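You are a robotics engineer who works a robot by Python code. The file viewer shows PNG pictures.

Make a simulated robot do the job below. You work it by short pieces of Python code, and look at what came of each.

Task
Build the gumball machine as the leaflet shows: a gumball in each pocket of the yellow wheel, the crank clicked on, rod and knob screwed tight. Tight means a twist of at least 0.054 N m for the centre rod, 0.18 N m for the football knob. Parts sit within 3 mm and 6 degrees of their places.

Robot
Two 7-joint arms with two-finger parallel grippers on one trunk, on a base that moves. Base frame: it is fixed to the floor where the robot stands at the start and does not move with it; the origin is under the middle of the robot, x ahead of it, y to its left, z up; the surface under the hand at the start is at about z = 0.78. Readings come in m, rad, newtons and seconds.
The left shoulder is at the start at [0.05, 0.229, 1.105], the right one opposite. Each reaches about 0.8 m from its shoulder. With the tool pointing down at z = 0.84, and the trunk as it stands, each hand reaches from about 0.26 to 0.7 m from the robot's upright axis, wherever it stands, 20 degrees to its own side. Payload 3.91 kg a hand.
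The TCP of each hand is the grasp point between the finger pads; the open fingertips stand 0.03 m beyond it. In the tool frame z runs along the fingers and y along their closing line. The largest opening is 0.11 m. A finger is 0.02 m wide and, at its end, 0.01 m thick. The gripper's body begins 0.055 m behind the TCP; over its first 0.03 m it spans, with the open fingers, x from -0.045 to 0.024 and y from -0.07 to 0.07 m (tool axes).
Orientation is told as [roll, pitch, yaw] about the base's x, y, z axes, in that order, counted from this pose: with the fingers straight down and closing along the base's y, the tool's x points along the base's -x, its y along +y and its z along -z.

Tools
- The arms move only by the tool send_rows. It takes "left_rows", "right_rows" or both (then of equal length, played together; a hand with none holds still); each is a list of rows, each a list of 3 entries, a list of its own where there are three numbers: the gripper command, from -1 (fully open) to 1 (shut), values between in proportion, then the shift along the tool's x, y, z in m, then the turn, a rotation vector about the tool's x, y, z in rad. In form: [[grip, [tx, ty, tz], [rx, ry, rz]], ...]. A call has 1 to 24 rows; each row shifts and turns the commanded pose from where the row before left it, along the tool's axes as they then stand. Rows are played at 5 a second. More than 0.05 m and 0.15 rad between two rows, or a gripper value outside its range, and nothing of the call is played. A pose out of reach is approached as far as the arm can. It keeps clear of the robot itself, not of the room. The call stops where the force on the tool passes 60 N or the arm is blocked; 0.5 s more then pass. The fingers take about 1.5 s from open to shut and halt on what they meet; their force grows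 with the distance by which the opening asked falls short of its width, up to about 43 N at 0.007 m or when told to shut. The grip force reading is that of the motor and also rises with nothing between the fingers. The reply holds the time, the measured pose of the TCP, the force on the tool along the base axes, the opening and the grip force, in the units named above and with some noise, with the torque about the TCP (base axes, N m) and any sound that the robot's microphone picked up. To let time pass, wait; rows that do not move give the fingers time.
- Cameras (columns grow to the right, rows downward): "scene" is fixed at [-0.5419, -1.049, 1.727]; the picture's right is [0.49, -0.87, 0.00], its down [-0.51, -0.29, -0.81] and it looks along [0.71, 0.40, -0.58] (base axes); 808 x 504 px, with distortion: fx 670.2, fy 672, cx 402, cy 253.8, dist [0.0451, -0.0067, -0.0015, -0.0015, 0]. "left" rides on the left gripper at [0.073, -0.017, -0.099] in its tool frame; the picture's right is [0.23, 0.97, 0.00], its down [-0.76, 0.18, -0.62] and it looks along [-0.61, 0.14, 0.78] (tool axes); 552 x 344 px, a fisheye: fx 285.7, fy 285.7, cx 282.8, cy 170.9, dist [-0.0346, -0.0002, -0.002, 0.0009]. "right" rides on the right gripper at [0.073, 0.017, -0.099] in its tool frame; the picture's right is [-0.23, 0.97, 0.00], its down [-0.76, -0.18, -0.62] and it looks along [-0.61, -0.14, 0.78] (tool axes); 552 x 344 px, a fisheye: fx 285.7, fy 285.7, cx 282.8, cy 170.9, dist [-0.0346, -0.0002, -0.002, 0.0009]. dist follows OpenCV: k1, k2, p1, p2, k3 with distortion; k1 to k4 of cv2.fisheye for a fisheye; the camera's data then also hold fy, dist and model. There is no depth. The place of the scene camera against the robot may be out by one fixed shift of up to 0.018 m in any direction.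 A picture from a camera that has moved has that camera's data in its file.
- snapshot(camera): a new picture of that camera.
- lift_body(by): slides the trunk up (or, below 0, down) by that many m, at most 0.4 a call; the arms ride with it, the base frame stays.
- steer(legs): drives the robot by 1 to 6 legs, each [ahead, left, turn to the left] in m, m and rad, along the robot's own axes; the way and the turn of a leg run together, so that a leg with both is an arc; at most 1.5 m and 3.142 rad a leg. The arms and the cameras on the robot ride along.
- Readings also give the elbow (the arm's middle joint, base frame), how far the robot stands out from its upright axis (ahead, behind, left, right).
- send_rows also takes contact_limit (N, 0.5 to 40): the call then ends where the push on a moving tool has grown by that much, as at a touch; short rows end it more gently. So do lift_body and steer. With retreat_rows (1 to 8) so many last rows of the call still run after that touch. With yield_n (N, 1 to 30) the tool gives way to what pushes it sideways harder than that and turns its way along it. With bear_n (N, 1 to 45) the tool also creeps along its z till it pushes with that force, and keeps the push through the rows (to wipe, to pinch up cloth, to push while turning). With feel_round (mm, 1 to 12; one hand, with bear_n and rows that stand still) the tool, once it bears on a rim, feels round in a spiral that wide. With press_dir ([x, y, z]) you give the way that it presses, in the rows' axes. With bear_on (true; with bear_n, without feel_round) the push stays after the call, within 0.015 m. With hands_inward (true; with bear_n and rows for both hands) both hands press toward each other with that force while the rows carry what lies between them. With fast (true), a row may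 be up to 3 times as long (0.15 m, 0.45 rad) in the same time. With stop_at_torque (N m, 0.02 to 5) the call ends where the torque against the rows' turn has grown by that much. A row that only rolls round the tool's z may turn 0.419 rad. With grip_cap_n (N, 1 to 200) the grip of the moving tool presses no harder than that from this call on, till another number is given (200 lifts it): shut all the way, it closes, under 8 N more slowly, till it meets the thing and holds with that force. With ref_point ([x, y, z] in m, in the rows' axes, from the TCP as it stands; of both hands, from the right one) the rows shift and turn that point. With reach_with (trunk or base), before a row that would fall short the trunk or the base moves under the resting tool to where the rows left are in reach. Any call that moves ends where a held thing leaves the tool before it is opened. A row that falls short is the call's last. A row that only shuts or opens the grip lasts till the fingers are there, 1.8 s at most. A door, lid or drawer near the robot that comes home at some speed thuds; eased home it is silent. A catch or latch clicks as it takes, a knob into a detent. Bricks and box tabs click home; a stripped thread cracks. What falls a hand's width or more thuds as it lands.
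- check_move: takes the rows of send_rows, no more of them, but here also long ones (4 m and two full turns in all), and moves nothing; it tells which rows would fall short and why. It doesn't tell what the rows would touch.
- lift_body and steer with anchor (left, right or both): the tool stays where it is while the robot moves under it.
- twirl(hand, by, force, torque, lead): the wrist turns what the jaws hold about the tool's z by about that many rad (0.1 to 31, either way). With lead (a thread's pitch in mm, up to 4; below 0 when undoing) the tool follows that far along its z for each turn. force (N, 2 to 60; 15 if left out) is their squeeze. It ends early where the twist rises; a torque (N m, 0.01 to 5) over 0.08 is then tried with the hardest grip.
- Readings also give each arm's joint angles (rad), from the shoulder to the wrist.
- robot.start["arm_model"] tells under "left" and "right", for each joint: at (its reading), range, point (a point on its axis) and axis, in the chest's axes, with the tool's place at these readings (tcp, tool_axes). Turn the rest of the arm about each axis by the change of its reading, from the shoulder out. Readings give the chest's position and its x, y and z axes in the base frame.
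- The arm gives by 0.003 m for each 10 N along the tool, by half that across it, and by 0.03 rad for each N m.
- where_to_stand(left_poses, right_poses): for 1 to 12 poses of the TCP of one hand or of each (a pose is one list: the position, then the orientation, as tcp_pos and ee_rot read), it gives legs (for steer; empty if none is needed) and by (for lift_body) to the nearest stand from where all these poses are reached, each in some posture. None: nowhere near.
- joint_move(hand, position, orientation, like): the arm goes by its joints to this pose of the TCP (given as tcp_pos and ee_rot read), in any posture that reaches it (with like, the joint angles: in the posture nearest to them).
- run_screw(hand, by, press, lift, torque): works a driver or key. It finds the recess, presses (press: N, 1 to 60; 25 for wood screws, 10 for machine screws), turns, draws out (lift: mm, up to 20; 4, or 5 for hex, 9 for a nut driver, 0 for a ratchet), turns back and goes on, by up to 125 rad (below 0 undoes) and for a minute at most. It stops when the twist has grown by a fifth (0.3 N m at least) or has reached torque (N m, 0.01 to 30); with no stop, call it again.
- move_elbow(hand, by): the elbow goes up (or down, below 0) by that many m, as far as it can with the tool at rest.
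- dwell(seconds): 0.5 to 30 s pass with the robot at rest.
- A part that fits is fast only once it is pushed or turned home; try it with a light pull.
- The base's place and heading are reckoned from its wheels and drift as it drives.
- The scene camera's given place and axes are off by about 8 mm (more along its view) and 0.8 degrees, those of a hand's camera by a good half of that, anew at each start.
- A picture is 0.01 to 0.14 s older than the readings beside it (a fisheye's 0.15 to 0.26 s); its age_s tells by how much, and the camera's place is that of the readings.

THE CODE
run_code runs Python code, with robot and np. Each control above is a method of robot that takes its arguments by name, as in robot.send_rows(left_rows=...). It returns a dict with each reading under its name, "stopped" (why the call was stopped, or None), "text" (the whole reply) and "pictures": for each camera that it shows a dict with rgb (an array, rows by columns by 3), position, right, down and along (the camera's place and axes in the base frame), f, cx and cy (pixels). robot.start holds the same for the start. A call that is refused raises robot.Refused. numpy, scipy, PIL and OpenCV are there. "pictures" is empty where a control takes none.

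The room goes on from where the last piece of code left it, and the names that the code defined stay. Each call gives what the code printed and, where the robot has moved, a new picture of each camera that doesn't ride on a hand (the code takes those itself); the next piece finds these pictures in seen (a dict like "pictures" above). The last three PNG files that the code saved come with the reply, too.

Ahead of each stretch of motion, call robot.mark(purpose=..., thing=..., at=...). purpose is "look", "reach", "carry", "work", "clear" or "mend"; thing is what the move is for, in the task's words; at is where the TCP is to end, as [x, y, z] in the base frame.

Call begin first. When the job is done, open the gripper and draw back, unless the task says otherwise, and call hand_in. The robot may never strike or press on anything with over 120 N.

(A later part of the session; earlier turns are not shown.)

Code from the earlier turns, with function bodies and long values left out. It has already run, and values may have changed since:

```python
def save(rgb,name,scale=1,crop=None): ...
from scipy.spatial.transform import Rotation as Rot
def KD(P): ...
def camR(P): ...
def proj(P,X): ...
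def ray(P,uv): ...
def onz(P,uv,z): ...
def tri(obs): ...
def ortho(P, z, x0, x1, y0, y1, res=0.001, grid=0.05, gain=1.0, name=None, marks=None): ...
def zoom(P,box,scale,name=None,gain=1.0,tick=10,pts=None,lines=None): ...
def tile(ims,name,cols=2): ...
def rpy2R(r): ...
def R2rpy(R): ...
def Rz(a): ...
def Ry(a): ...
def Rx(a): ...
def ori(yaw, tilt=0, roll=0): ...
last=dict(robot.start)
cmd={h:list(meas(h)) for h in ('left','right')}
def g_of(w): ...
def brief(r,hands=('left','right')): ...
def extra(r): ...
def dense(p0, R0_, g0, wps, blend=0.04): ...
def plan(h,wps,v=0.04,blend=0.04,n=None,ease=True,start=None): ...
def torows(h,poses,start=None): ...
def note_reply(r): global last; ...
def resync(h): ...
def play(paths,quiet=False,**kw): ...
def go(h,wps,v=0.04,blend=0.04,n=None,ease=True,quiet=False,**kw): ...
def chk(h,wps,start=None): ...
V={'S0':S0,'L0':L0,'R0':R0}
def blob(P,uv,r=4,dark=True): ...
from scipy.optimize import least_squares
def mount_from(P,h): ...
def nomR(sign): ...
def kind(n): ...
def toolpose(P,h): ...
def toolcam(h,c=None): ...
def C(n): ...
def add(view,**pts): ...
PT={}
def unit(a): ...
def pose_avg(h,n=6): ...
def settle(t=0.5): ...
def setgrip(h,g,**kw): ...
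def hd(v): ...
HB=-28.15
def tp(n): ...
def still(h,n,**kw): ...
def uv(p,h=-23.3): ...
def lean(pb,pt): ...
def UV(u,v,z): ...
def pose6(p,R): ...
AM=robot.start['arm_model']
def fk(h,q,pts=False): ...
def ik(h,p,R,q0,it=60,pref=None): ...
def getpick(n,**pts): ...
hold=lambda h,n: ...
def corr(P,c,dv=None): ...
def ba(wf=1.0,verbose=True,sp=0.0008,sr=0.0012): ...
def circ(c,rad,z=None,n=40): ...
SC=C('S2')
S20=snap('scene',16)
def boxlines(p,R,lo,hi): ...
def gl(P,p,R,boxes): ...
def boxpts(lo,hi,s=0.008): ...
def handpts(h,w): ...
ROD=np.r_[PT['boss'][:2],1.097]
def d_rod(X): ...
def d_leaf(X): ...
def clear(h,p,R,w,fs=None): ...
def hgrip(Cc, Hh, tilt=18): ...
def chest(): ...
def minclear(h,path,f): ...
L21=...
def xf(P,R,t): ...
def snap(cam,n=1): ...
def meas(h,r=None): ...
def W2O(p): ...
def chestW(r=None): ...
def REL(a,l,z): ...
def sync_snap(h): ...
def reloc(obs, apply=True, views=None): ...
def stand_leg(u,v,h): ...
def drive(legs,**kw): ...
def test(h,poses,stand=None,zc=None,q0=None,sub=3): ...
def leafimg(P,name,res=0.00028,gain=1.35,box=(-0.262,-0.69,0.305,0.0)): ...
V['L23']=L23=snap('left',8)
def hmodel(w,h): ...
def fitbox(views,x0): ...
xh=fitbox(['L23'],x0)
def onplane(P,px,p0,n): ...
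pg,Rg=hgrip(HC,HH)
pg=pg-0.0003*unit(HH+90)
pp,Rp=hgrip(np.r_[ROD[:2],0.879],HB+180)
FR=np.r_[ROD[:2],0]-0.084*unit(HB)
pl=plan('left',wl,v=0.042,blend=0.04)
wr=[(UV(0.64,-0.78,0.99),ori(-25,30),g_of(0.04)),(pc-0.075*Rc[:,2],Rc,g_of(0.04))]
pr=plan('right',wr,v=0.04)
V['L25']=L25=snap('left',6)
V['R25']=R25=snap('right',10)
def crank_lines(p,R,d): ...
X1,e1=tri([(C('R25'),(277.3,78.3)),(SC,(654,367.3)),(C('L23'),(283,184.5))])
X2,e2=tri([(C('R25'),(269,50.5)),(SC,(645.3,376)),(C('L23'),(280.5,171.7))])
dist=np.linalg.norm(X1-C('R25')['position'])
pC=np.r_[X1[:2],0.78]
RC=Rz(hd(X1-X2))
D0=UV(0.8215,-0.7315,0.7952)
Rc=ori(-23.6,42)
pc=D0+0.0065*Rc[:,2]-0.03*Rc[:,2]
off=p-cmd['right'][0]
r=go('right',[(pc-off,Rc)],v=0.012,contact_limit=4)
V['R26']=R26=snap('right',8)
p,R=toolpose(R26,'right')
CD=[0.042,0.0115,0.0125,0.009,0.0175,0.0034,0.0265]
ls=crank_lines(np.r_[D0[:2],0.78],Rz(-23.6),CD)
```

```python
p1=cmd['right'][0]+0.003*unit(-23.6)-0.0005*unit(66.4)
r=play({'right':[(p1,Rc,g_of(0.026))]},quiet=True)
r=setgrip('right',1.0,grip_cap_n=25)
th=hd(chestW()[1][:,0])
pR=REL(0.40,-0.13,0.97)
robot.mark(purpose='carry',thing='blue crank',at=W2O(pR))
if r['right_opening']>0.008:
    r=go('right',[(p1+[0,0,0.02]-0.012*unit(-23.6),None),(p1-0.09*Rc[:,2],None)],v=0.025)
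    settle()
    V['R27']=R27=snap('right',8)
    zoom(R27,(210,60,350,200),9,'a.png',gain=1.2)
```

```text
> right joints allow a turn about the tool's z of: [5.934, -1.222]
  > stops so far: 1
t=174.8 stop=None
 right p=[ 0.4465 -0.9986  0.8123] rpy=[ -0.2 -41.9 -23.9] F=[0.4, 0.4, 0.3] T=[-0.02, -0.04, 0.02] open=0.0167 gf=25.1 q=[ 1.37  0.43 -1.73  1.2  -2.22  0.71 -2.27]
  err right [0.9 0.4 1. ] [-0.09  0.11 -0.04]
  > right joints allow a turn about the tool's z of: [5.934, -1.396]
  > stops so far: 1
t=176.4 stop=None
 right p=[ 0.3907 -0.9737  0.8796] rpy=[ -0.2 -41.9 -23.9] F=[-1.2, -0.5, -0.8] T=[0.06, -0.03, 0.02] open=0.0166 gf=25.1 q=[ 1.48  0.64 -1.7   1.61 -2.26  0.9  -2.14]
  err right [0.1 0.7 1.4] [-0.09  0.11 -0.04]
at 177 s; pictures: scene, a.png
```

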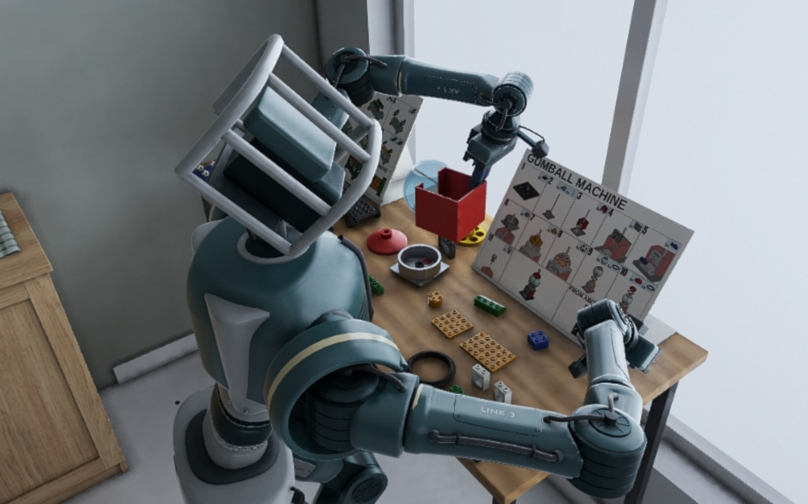

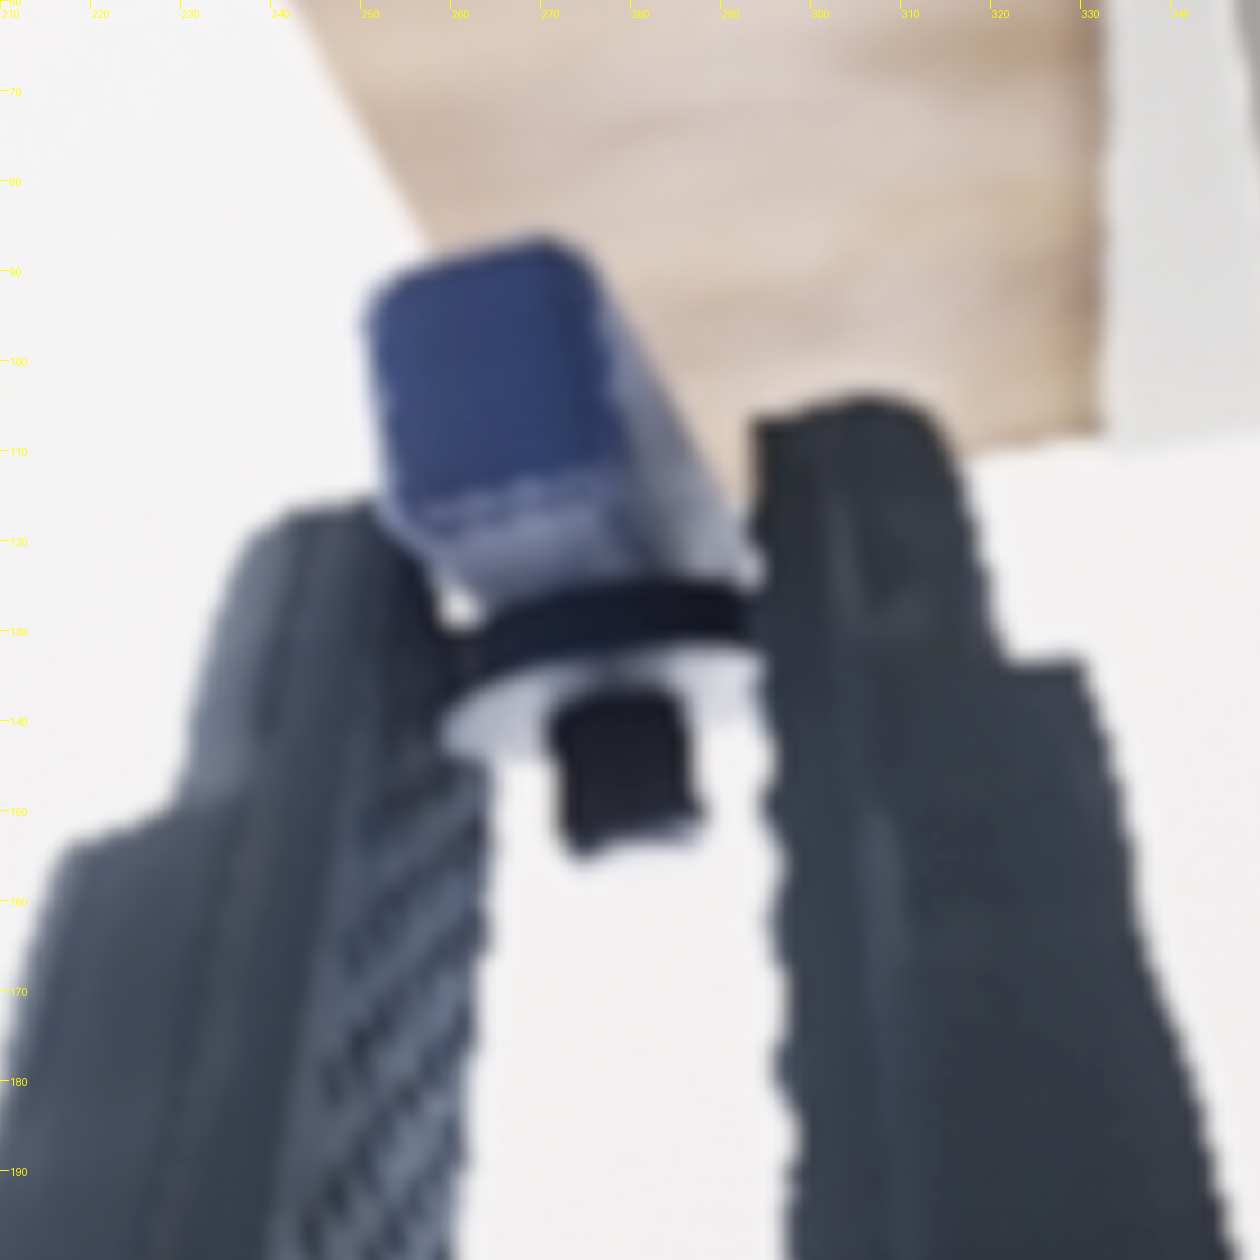

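```python
rng=np.random.default_rng(0)
def sols(h,p,R,stand,zc,n=14):
    c=UV(stand[0],stand[1],zc); Rb=Rz(stand[2]); rg=np.array(AM[h]['range']); out=[]
    for i in range(n):
        q0=rg[:,0]+(rg[:,1]-rg[:,0])*(0.15+0.7*rng.random(7))
        q,e,a=ik(h,Rb.T@(p-c),Rb.T@R,q0,it=70)
        if e<0.001 and a<0.5:
            el=uv(Rb@fk(h,q,True)[2][3]+c)[0]; m=np.minimum(q-rg[:,0],rg[:,1]-q).min()
            out.append((q,el,m))
    for q,el,m in sorted(out,key=lambda x:x[0][4]): print('   ',np.round(q,2),'elbow',np.round(el,2),'margin %.2f'%m)
    return out
for st,zc in (((0.10,-0.04,-23.3),1.15),((0.02,-0.02,-23.3),1.15),((0.02,-0.02,-10),1.10),((0.06,-0.10,-5),1.10)):
    print(st,zc); sols('left',FR+[0,0,0.853],ori(HB,90,180),st,zc)
```

```text
(0.1, -0.04, -23.3) 1.15
    [-0.64  0.15 -0.18  2.16 -1.96 -0.16 -1.17] elbow [-0.02  0.23  0.89] margin 0.35
    [ 0.03  0.93 -1.16  2.16 -1.32 -1.14 -1.28] elbow [0.16 0.43 0.95] margin 0.35
    [ 0.44  0.97 -1.63  2.16 -1.22 -1.38 -1.2 ] elbow [0.23 0.43 0.98] margin 0.35
    [ 0.44  0.97 -1.63  2.16 -1.22 -1.38 -1.2 ] elbow [0.23 0.43 0.98] margin 0.35
    [-0.67 -0.13 -0.02  2.16 -1.17  0.16 -2.1 ] elbow [-0.03  0.15  0.9 ] margin 0.27
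    [-0.67 -0.13 -0.02  2.16 -1.16  0.16 -2.1 ] elbow [-0.03  0.15  0.9 ] margin 0.27
    [ 0.73  0.93 -1.96  2.16 -1.14 -1.54 -1.14] elbow [0.28 0.43 1.  ] margin 0.35
    [-0.67 -0.11 -0.04  2.16 -1.08  0.14 -2.17] elbow [-0.03  0.16  0.9 ] margin 0.30
    [2.9  2.33 2.32 2.16 1.73 0.93 1.81] elbow [0.11 0.4  0.93] margin 0.07
(0.02, -0.02, -23.3) 1.15
    [-0.39 -0.16 -0.05  2.   -2.1   0.12 -1.21] elbow [-0.03  0.16  0.86] margin 0.24
    [-0.39 -0.17 -0.04  2.   -2.08  0.12 -1.23] elbow [-0.03  0.16  0.86] margin 0.23
    [-0.39 -0.18 -0.04  2.   -2.05  0.13 -1.27] elbow [-0.03  0.15  0.86] margin 0.22
    [-0.29  0.31 -0.39  2.   -1.3  -0.39 -1.69] elbow [0.   0.3  0.86] margin 0.51
    [-0.15  0.54 -0.62  2.   -1.27 -0.65 -1.53] elbow [0.05 0.36 0.88] margin 0.51
    [ 0.68  0.85 -1.67  2.   -1.02 -1.31 -1.18] elbow [0.21 0.43 0.98] margin 0.51
    [ 0.81  0.83 -1.83  2.   -0.97 -1.39 -1.13] elbow [0.23 0.42 0.99] margin 0.51
    [-0.39 -0.14 -0.06  2.    0.92 -0.1   2.07] elbow [-0.03  0.16  0.86] margin 0.26
    [-0.39 -0.16 -0.05  2.    1.04 -0.12  1.94] elbow [-0.03  0.16  0.86] margin 0.24
    [-0.39 -0.16 -0.05  2.    1.04 -0.12  1.93] elbow [-0.03  0.16  0.86] margin 0.24
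(0.02, -0.02, -10) 1.1
    [-0.27 -0.31 -0.18  2.02 -2.5   0.36 -0.96] elbow [-0.02  0.11  0.81] margin 0.10
    [-0.27 -0.31 -0.18  2.02 -2.5   0.36 -0.96] elbow [-0.02  0.11  0.81] margin 0.10
    [-0.27 -0.31 -0.17  2.02 -2.5   0.36 -0.96] elbow [-0.02  0.11  0.81] margin 0.09
    [ 0.82  0.67 -1.63  2.02 -0.87 -1.13 -1.36] elbow [0.16 0.43 0.92] margin 0.50
    [ 0.85  0.67 -1.67  2.02 -0.86 -1.15 -1.34] elbow [0.16 0.43 0.93] margin 0.50
    [ 0.86  0.67 -1.67  2.02 -0.86 -1.16 -1.33] elbow [0.16 0.43 0.93] margin 0.50
    [ 0.02  0.34 -0.68  2.02 -0.86 -0.5  -2.05] elbow [0.01 0.31 0.8 ] margin 0.50
    [-0.26 -0.23 -0.22  2.02  0.49 -0.31  2.39] elbow [-0.02  0.13  0.8 ] margin 0.17
    [-0.26 -0.25 -0.21  2.02  0.54 -0.33  2.32] elbow [-0.02  0.12  0.81] margin 0.15
    [-0.26 -0.26 -0.21  2.02  0.55 -0.33  2.31] elbow [-0.02  0.12  0.81] margin 0.14
(0.06, -0.1, -5) 1.1
    [-0.24  0.08 -0.21  2.08 -2.53  0.31 -0.56] elbow [-0.02  0.14  0.79] margin 0.33
    [-0.26 -0.08 -0.11  2.08 -2.29  0.43 -0.92] elbow [-0.01  0.09  0.8 ] margin 0.32
    [-0.26 -0.09 -0.11  2.08 -2.28  0.43 -0.93] elbow [-0.01  0.09  0.8 ] margin 0.31
    [ 0.55  0.86 -1.32  2.08 -0.99 -0.82 -1.34] elbow [0.08 0.38 0.92] margin 0.43
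    [ 0.56  0.86 -1.34  2.08 -0.99 -0.83 -1.33] elbow [0.08 0.38 0.92] margin 0.43
    [ 0.24  0.76 -0.95  2.08 -0.97 -0.62 -1.54] elbow [0.04 0.35 0.87] margin 0.43
    [-0.26 -0.06 -0.13  2.08  0.83 -0.41  2.27] elbow [-0.02  0.09  0.8 ] margin 0.34
    [-0.26 -0.08 -0.11  2.08  0.85 -0.42  2.23] elbow [-0.01  0.09  0.8 ] margin 0.32
    [-0.26 -0.09 -0.11  2.08  0.86 -0.43  2.21] elbow [-0.01  0.09  0.8 ] margin 0.31
    [-0.26 -0.09 -0.1   2.08  0.86 -0.44  2.21] elbow [-0.01  0.08  0.8 ] margin 0.31
    [-0.26 -0.09 -0.1   2.08  0.86 -0.44  2.2 ] elbow [-0.01  0.08  0.8 ] margin 0.31
    [ 0.43  0.84 -1.18  2.08  2.15  0.74  1.73] elbow [0.06 0.37 0.9 ] margin 0.43
    [ 0.68  0.88 -1.49  2.08  2.15  0.89  1.87] elbow [0.09 0.39 0.94] margin 0.43
at 177 s; pictures: none, as the robot has not moved
```

```python
def lift(by):
    c0=chestW()[0]; r=robot.lift_body(by=by); note_reply(r); extra(r); c1=chestW()[0]
    for h in cmd: cmd[h][0]=cmd[h][0]+[0,0,c1[2]-c0[2]]
    brief(r); print('chest',c1)
    return r
robot.mark(purpose='carry',thing='red housing',at=W2O(pp))
r=lift(0.125)
th=hd(chestW()[1][:,0])
wr=[(REL(0.41,-0.12,0.96),ori(th+40,35))]
chk('right',wr)
r=go('right',wr,v=0.045)
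print('housing bottom',last['left_tcp_pos'][2]-(pg[2]-0.78))
if last['left_tcp_pos'][2]>1.205 and last['left_opening']>0.002:
    r=drive([stand_leg(0.085,-0.06,-22)])
    settle()
    V['L28']=L28=snap('left',6); V['R28']=R28=snap('right',8); V['S28']=S28=snap('scene',4)
    zoom(L28,(0,0,552,344),2.8,'a.png',tick=20,pts=proj(C('L28'),[PT[k] for k in PT]+[ROD]))
    zoom(R28,(0,0,552,344),2.8,'b.png',tick=20,pts=proj(C('R28'),[PT[k] for k in PT]+[ROD]))
```

```text
> stops so far: 1
t=179.0 stop=None
 left p=[ 0.4985 -0.6114  1.2136] rpy=[ -0.1 -18.   81.2] F=[0.1, 0.2, -1.6] T=[-0.04, -0.04, 0.04] open=0.0033 gf=42.8 q=[ 2.25  0.52 -2.06  1.45 -1.08  1.84 -0.28]
 right p=[ 0.3903 -0.9747  1.0031] rpy=[ -0.2 -42.  -23.9] F=[0.0, 0.2, 0.4] T=[0.01, 0.03, 0.02] open=0.0166 gf=25.1 q=[ 1.5   0.64 -1.72  1.61 -2.26  0.89 -2.14]
chest [-0.0024 -0.4858  1.2259]
every row is in reach
  > right joints allow a turn about the tool's z of: [6.283, -1.396]
  > stops so far: 1
t=180.9 stop=None
 right p=[ 0.2384 -0.8414  0.9634] rpy=[  0.  -35.1   1. ] F=[-0.6, -0.6, -0.6] T=[0.03, -0.04, 0.01] open=0.0166 gf=24.5 q=[ 1.47  0.95 -1.87  2.26 -2.34  0.87 -2.26]
  err right [-1.1 -1.5  3.4] [ 0.   -0.12 -0.27]
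housing bottom 1.1222475062669584
  > stops so far: 1
t=184.6 stop=None
 left p=[ 0.5735 -0.0575  1.2148] rpy=[ -0.2 -17.8  97.5] F=[0.3, -0.4, -1.8] T=[-0.04, -0.07, 0.01] open=0.0033 gf=42.7 q=[ 2.25  0.52 -2.06  1.45 -1.07  1.85 -0.28]
 right p=[ 0.3897 -0.3498  0.9642] rpy=[  0.  -35.1  17.5] F=[-0.2, 0.6, -0.1] T=[-0.04, 0.0, 0.0] open=0.0166 gf=24.6 q=[ 1.47  0.95 -1.86  2.26 -2.34  0.87 -2.26]
stand [ 0.0825 -0.0484  1.2251] -21.873585617118103 [0.56, 0.295, 0.442, 0.534]
  err left [-0.6 -0.4  1.5] [-0.21 -0.25 -0.25]
  err right [-0.6 -1.8  4.2] [ 0.04 -0.12 -0.22]
at 185 s; pictures: scene, a.png, b.png
```

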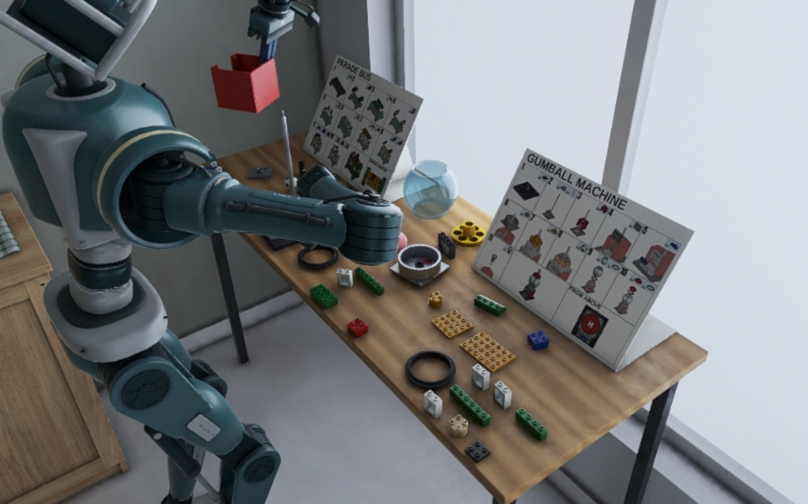

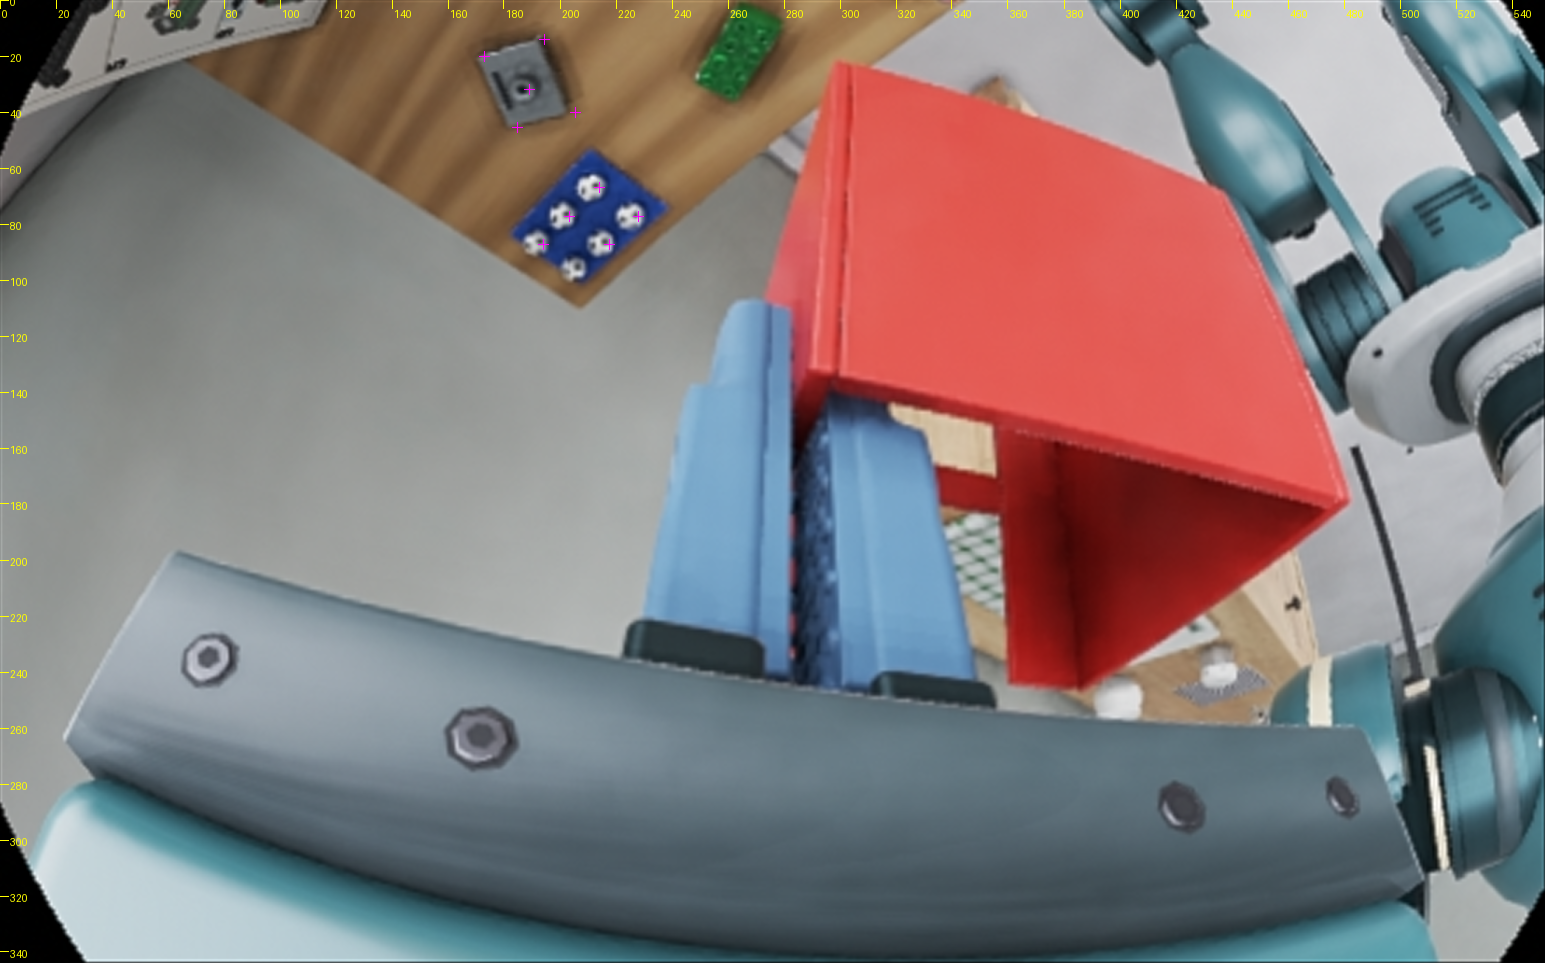

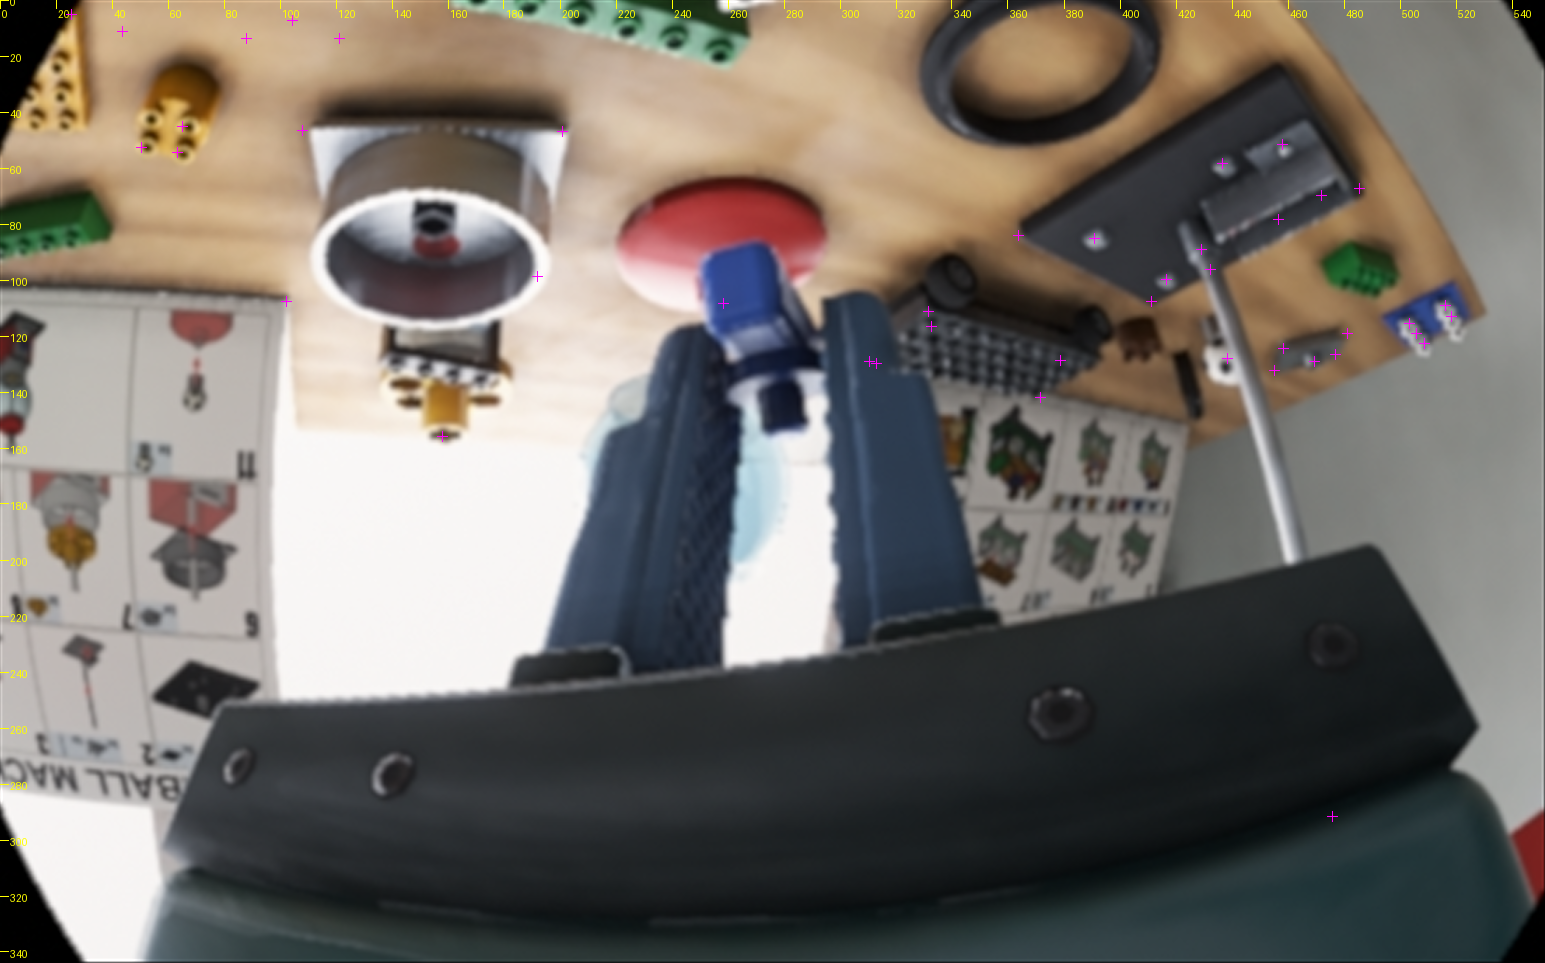

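```python
o={'R28':dict(hopNR=(110.4,44.8),hopNL=(203,44.8),pBR=(391.2,85.7),pFR=(437.3,59.6),pinR=(458.8,53.2),pBL=(416.4,100.7),hub=(158.7,155.5),cFR=(363.6,82.9)),'L28':dict(cpH=(186.8,31.8),g4=(211,66.8),g1=(225,77),g5=(200.7,77),g2=(214.3,87),g6=(191.3,87))}
reloc(o)
for v in o: add(v,**o[v])
sync_snap('left'); sync_snap('right')
def fit_in_hand(h,model,obs,p0,R0_,sig=(0.005,0.05)):
    TC=toolcam(h)
    def T(x): return p0+x[:3],Rot.from_rotvec(x[3:]).as_matrix()@R0_
    def f(x):
        p,R=T(x); return np.concatenate([(proj(TC,[p+R@np.array(model[k]) for k in obs])-np.array(list(obs.values()))).ravel()/0.5,x[:3]/sig[0],x[3:]/sig[1]])
    s=least_squares(f,np.zeros(6),x_scale=0.001); print('shift',np.round(s.x[:3]*1000,1),'turn',np.round(np.degrees(s.x[3:]),2),'res',np.round(s.fun[:-6]*0.5,1)); return T(s.x)
Mh=hmodel(0.0982,0.0884)
p0=Rg.T@(xh[:3]-pg); R0h=Rg.T@Rz(xh[3])
hp,hR=fit_in_hand('left',Mh,dict(hbNR=(298.6,22),hbNL=(436.8,68.4),htNR=(289.8,131.6),htNL=(482.2,178.7),htFL=(386,246.4)),p0,R0h)
print(hp,hR)
pc4=np.mean([PT[k] for k in ('pFL','pFR','pBL','pBR')],0); print(pc4,PT['boss'],hd(PT['pBL']+PT['pBR']-PT['pFL']-PT['pFR']),hd(PT['pBL']+PT['pFL']-PT['pBR']-PT['pFR'])-90)
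zoom(V['L28'],(280,10,500,260),5,'a.png',gain=1.2,pts=proj(toolcam('left'),[hp+hR@np.array(v) for v in Mh.values()]))
zoom(S28,(200,40,320,130),10,'b.png',gain=1.3,pts=proj(SC,[toolpose(V['L28'],'left')[0]+toolpose(V['L28'],'left')[1]@(hp+hR@np.array(v)) for v in Mh.values()]+[ROD]))
```

```text
shift mm [-2.4 -8. ] turn deg 0.66 res [-0.5 -0.2  0.6  1.1  0.4  0.2  0.  -0.1 -0.2  0.   0.2  0.  -0.8 -0.3  0.9  1.6 -0.  -0.3  0.2 -0.1  0.3  0.2 -0.  -0.1  0.3 -0.2  0.1 -0.3]
shift [0.7 0.3 1. ] turn [-0.08  0.11 -0.1 ] res [-0.2 -0.5 -0.3  0.5  0.  -0.1 -0.3  0.2  0.7 -0.1]
[-0.0025  0.0476  0.0987] [[-0.9505  0.0017 -0.3108]
 [ 0.0021  1.     -0.0008]
 [ 0.3108 -0.0014 -0.9505]]
[ 0.5556 -0.0882  0.7977] [ 0.5554 -0.0879  0.8117] -28.66128403453136 -28.206636759405043
at 185 s; pictures: a.png, b.png
```

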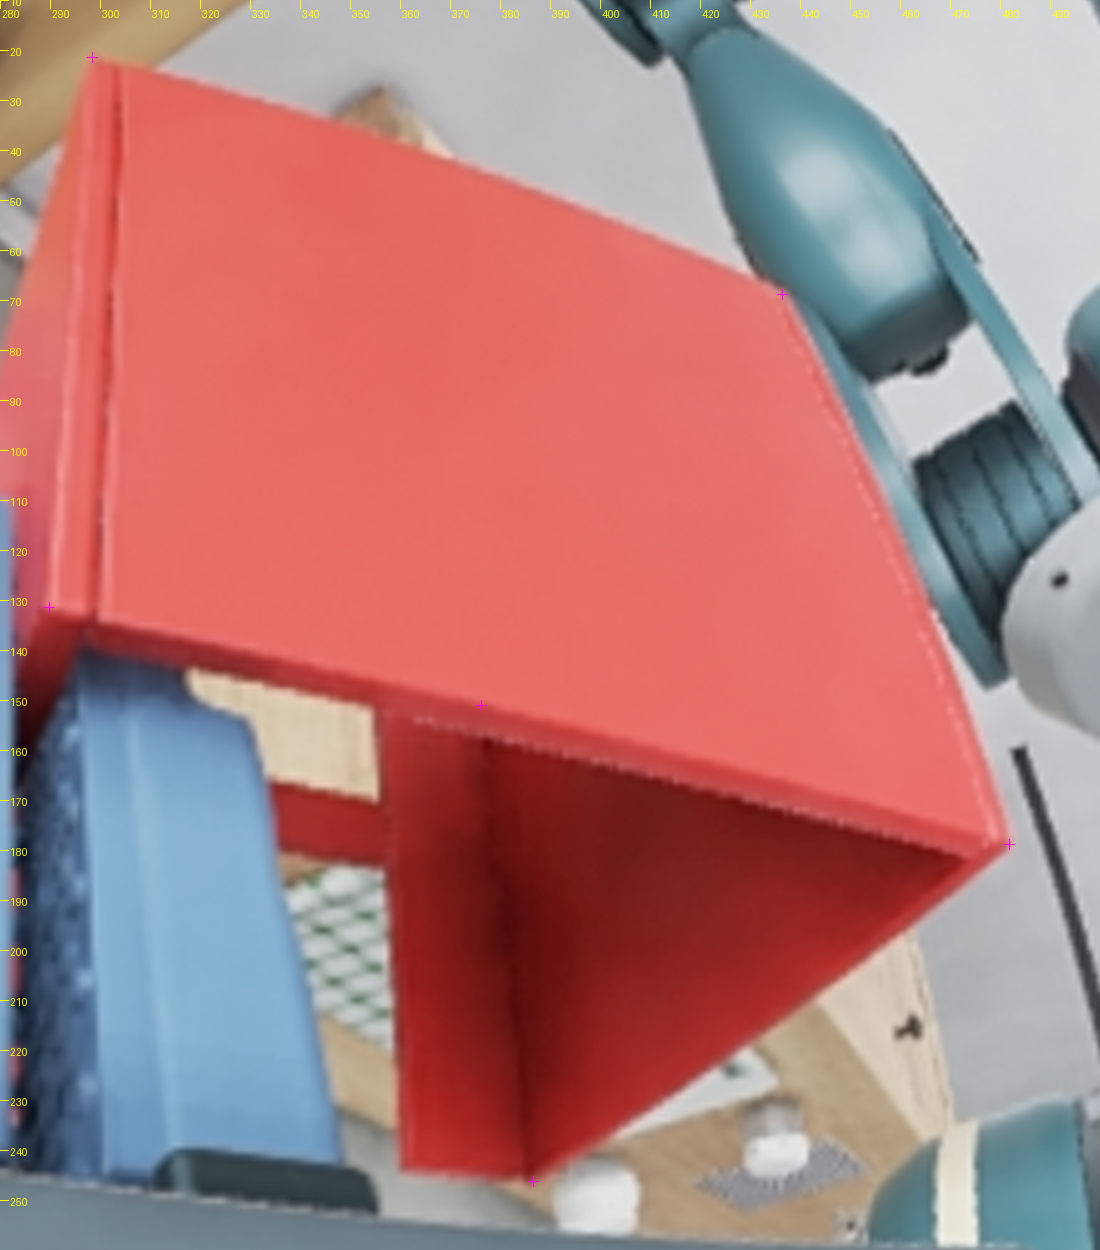

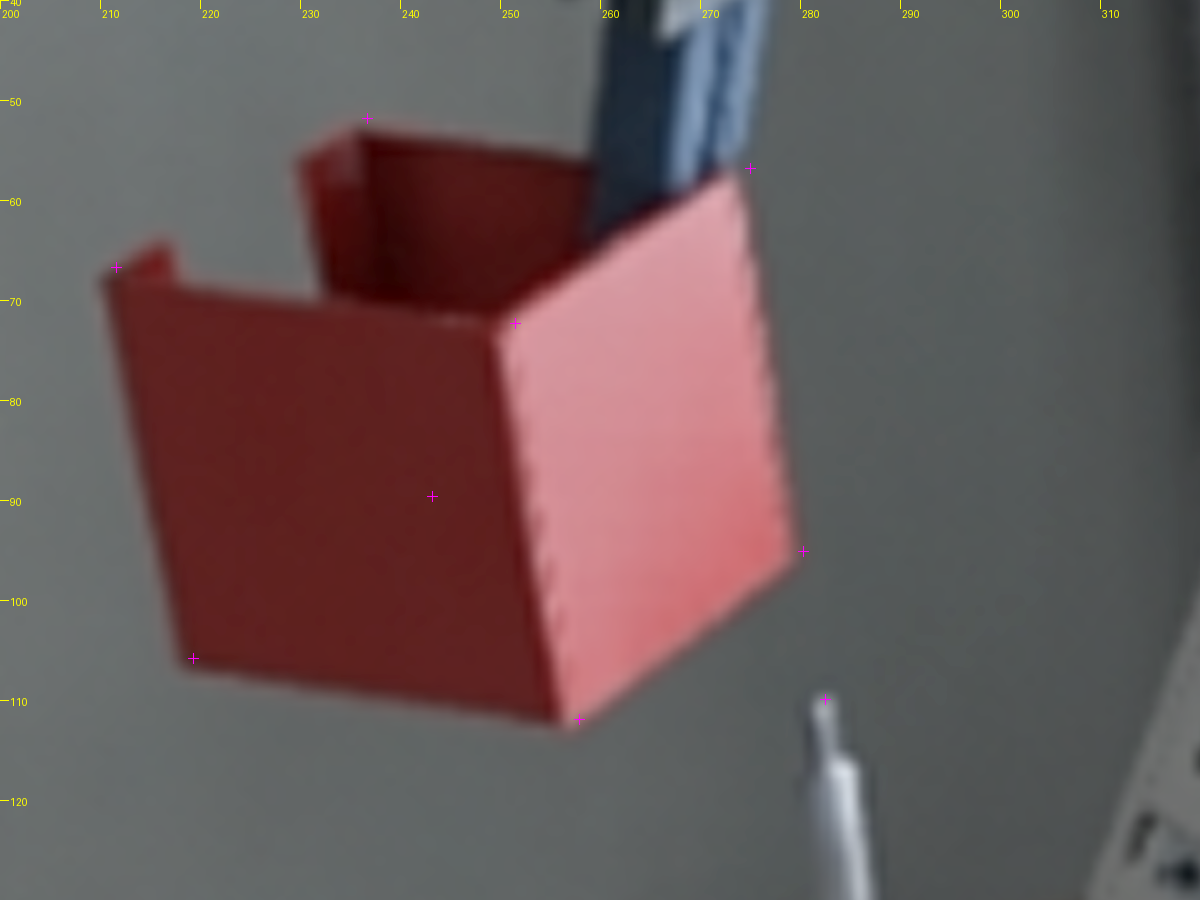

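```python
HB=-28.3; M=np.array([0.5555,-0.088,0.0]); ROD=M+[0,0,1.097]
def hand_for(po,Ro,hp,hR):
    R=Ro@hR.T; return po-R@hp,R
pp,Rp=hand_for(M+[0,0,0.7915],Rz(HB+180),hp,hR)
wl=[(pp+[0,0,0.328],Rp),(pp+[0,0,0.02],Rp)]
chk('left',wl); test('left',wl)
pl=plan('left',wl,v=0.04,blend=0.015)
print(minclear('left',pl,d_rod))
r=play({'left':pl})
settle()
V['L29']=L29=snap('left',8); V['R29']=R29=snap('right',8); V['S29']=S29=snap('scene',6)
p,R=toolpose(L29,'left'); po=p+R@hp; Ro=R@hR; print(po,hd(Ro[:,0])-180,Ro[:,2])
hl=boxlines(po,Ro,(-0.0491,-0.0491,0),(0.0491,0.0491,0.0884))
kk=('pFL','pFR','pBL','pBR','pinL','pinR','cFL','cFR','cNL')
zoom(L29,(220,0,500,260),5,'a.png',gain=1.3,pts=proj(C('L29'),[PT[k] for k in kk]))
zoom(R29,(350,10,510,170),8,'b.png',gain=1.4,pts=proj(C('R29'),[PT[k] for k in kk]),lines=[proj(C('R29'),l) for l in hl])
```

```text
every row is in reach
left [0.582 0.183 1.213] q [ 2.15  0.45 -2.1   1.09 -0.88  1.9   0.41] err 0.0mm 0.0deg elbow [0.37 0.3  1.37]
left [0.582 0.183 0.905] q [ 1.44  0.53 -1.83  1.15 -1.39  1.51  0.48] err 0.0mm 0.0deg elbow [0.4  0.32 1.18]
[86. 85. 85. 86. 86. 88. 89. 91. 65. 38. 33. 32. 21. 21. 21. 21. 21.]
  > left joints allow a turn about the tool's z of: [3.491, -2.618]
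  > stops so far: 1
t=189.3 stop=None
 left p=[ 0.6101 -0.0696  0.9045] rpy=[ -0.3 -18.2 150.5] F=[-0.7, -0.7, -1.8] T=[0.02, -0.08, -0.04] open=0.0033 gf=42.7 q=[ 1.61  0.46 -2.16  1.15 -1.13  1.35  0.43]
  err left [-0.2 -0.8 -0.1] [ 0.27 -0.09 -0.08]
[ 0.556  -0.0874  0.811 ] -28.44203394642696 [-0.0023 -0.0038  1.    ]
at 190 s; pictures: scene, a.png, b.png
```

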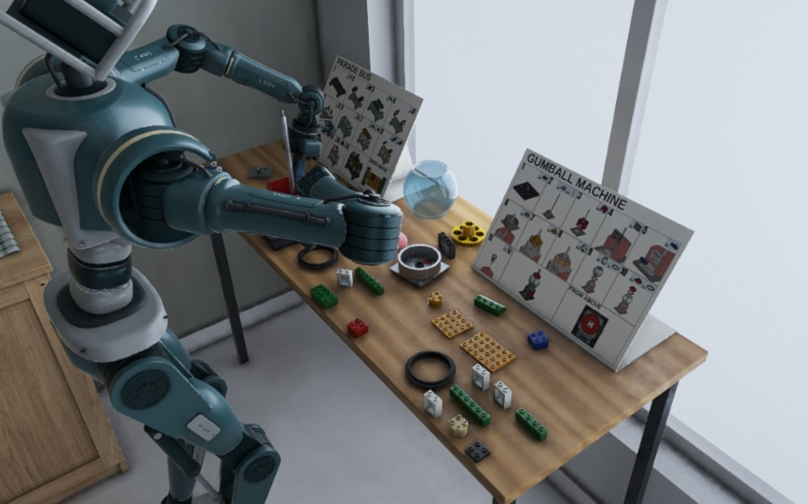

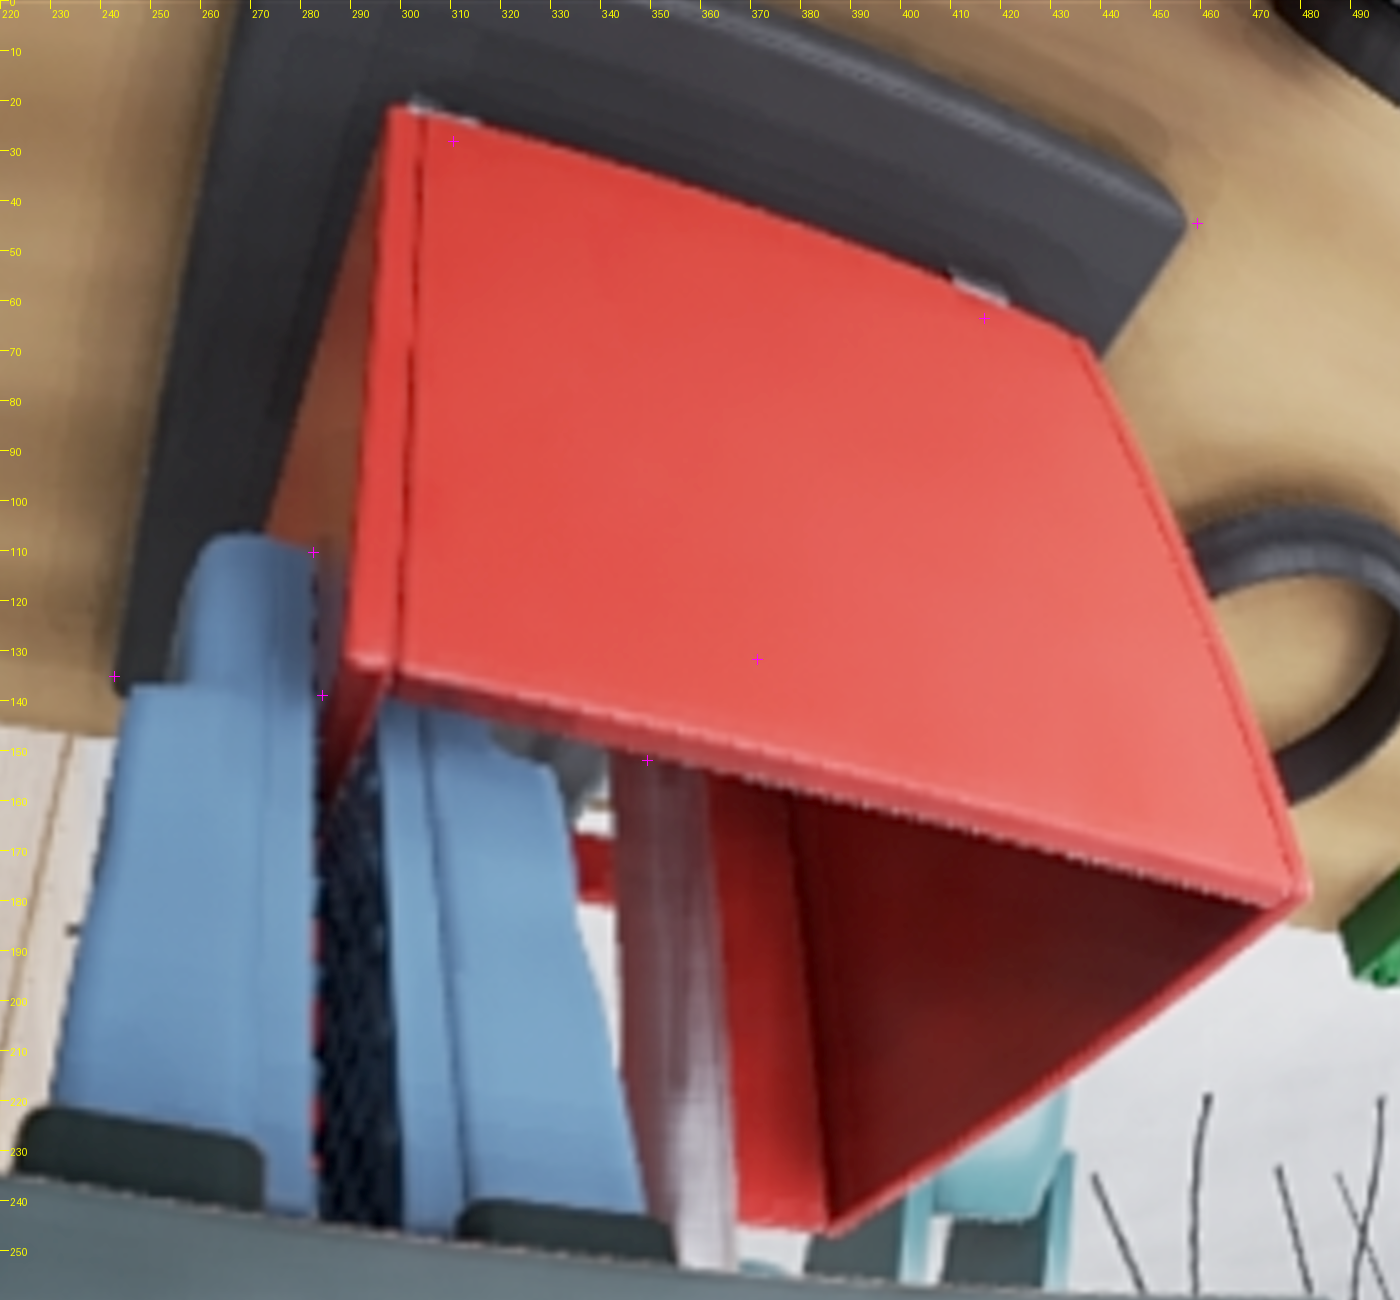

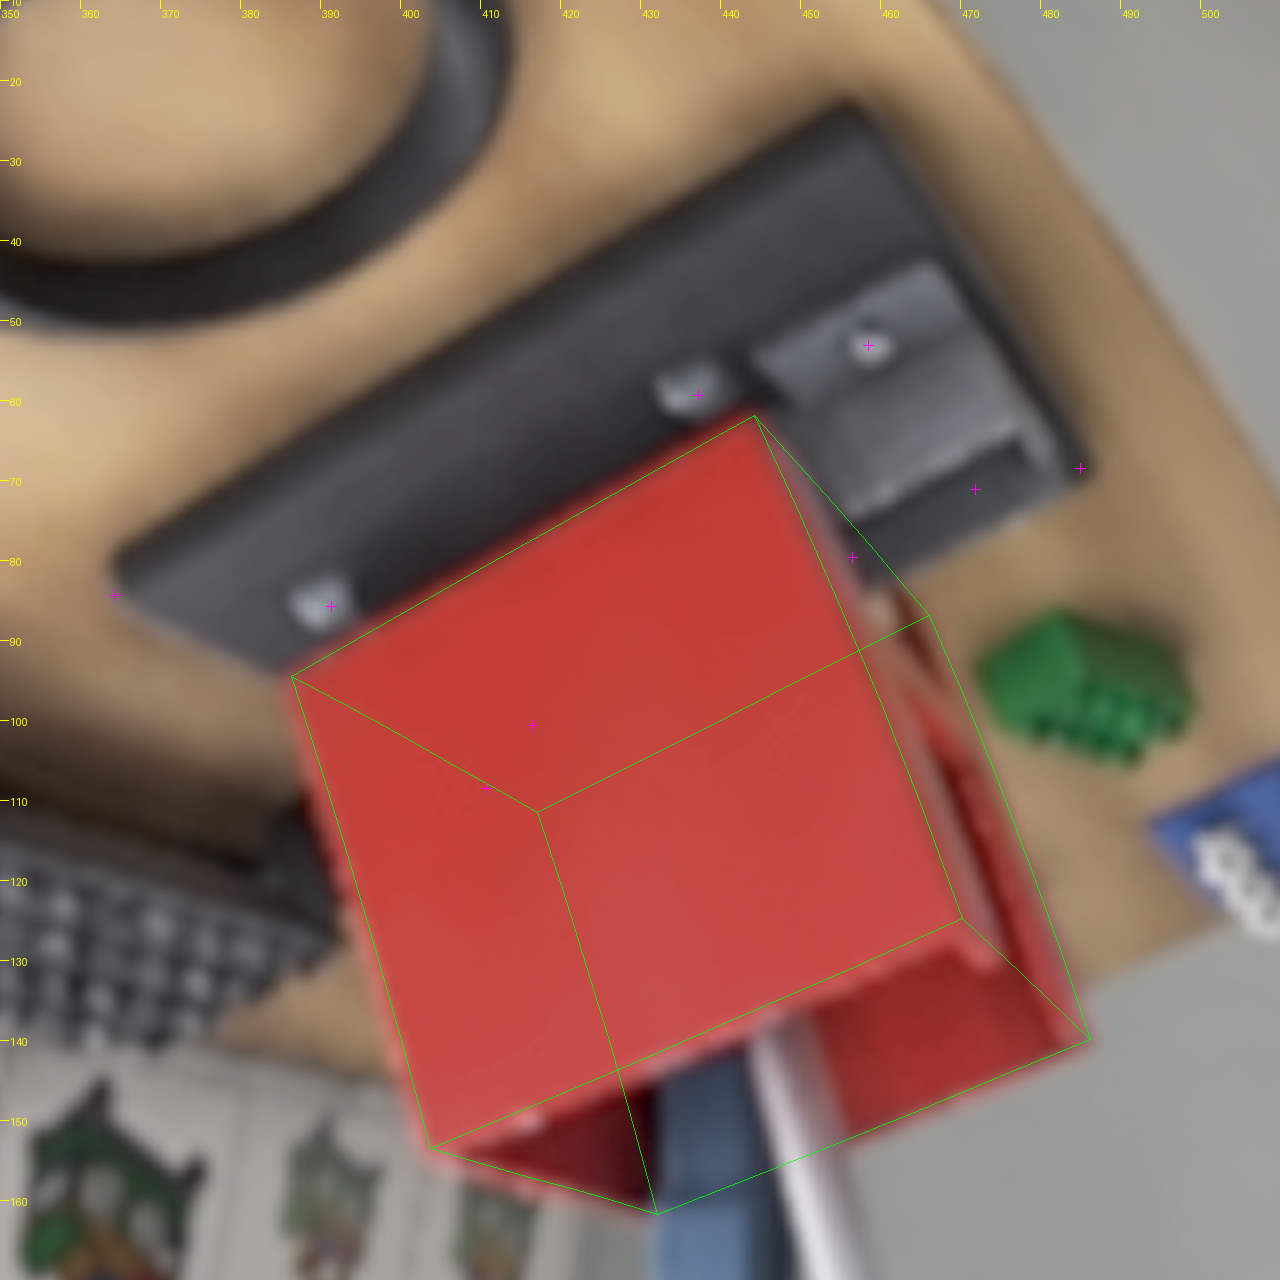

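```python
p0=cmd['left'][0]+np.r_[(M-po)[:2]*0.7,0]
r=go('left',[(p0+[0,0,-0.006],None),(p0+[0,0,-0.026],None)],v=0.004,ease=False,blend=0.002,contact_limit=8)
r=settle(); print(r['left_mean force'],r['left_wrist_torque'])
V['L30']=L30=snap('left',8); V['R30']=R30=snap('right',8)
p,R=toolpose(L30,'left'); po=p+R@hp; Ro=R@hR; print(po,hd(Ro[:,0])-180,Ro[:,2])
hl=boxlines(M+[0,0,0.7915],Rz(HB),(-0.0491,-0.0491,0),(0.0491,0.0491,0.0884))
zoom(L30,(220,0,500,260),5,'a.png',gain=1.3,pts=proj(toolcam('left'),[hp+hR@np.array(v) for v in Mh.values()]))
zoom(R30,(350,10,510,170),8,'b.png',gain=1.4,lines=[proj(C('R30'),l) for l in hl])
```

```text
> left joints allow a turn about the tool's z of: [3.316, -2.618]
  > stops so far: 1
  > stopped in row 7 (left hand): the force on the tool changed by as much as was asked; the commanded pose now lies on the row's line, as far along as the tool got
t=191.9 stop=stopped in row 7 (left hand): the force on the tool changed by as much as was asked; the commanded pose now lies on the row's line, as far along as the tool got
 left p=[ 0.6104 -0.0681  0.8873] rpy=[ -0.2 -18.3 150.5] F=[-0.2, -0.7, 0.5] T=[0.07, 0.07, 0.0] open=0.0033 gf=43.2 q=[ 1.57  0.45 -2.16  1.12 -1.14  1.34  0.42]
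  err left [0. 0. 0.] [0. 0. 0.]
[-0.13, -0.29, 0.78] [0.03, 0.06, -0.01]
[ 0.5562 -0.0876  0.7951] -28.351243528569853 [ 0.0012 -0.0046  1.    ]
at 192 s; pictures: scene, a.png, b.png
```

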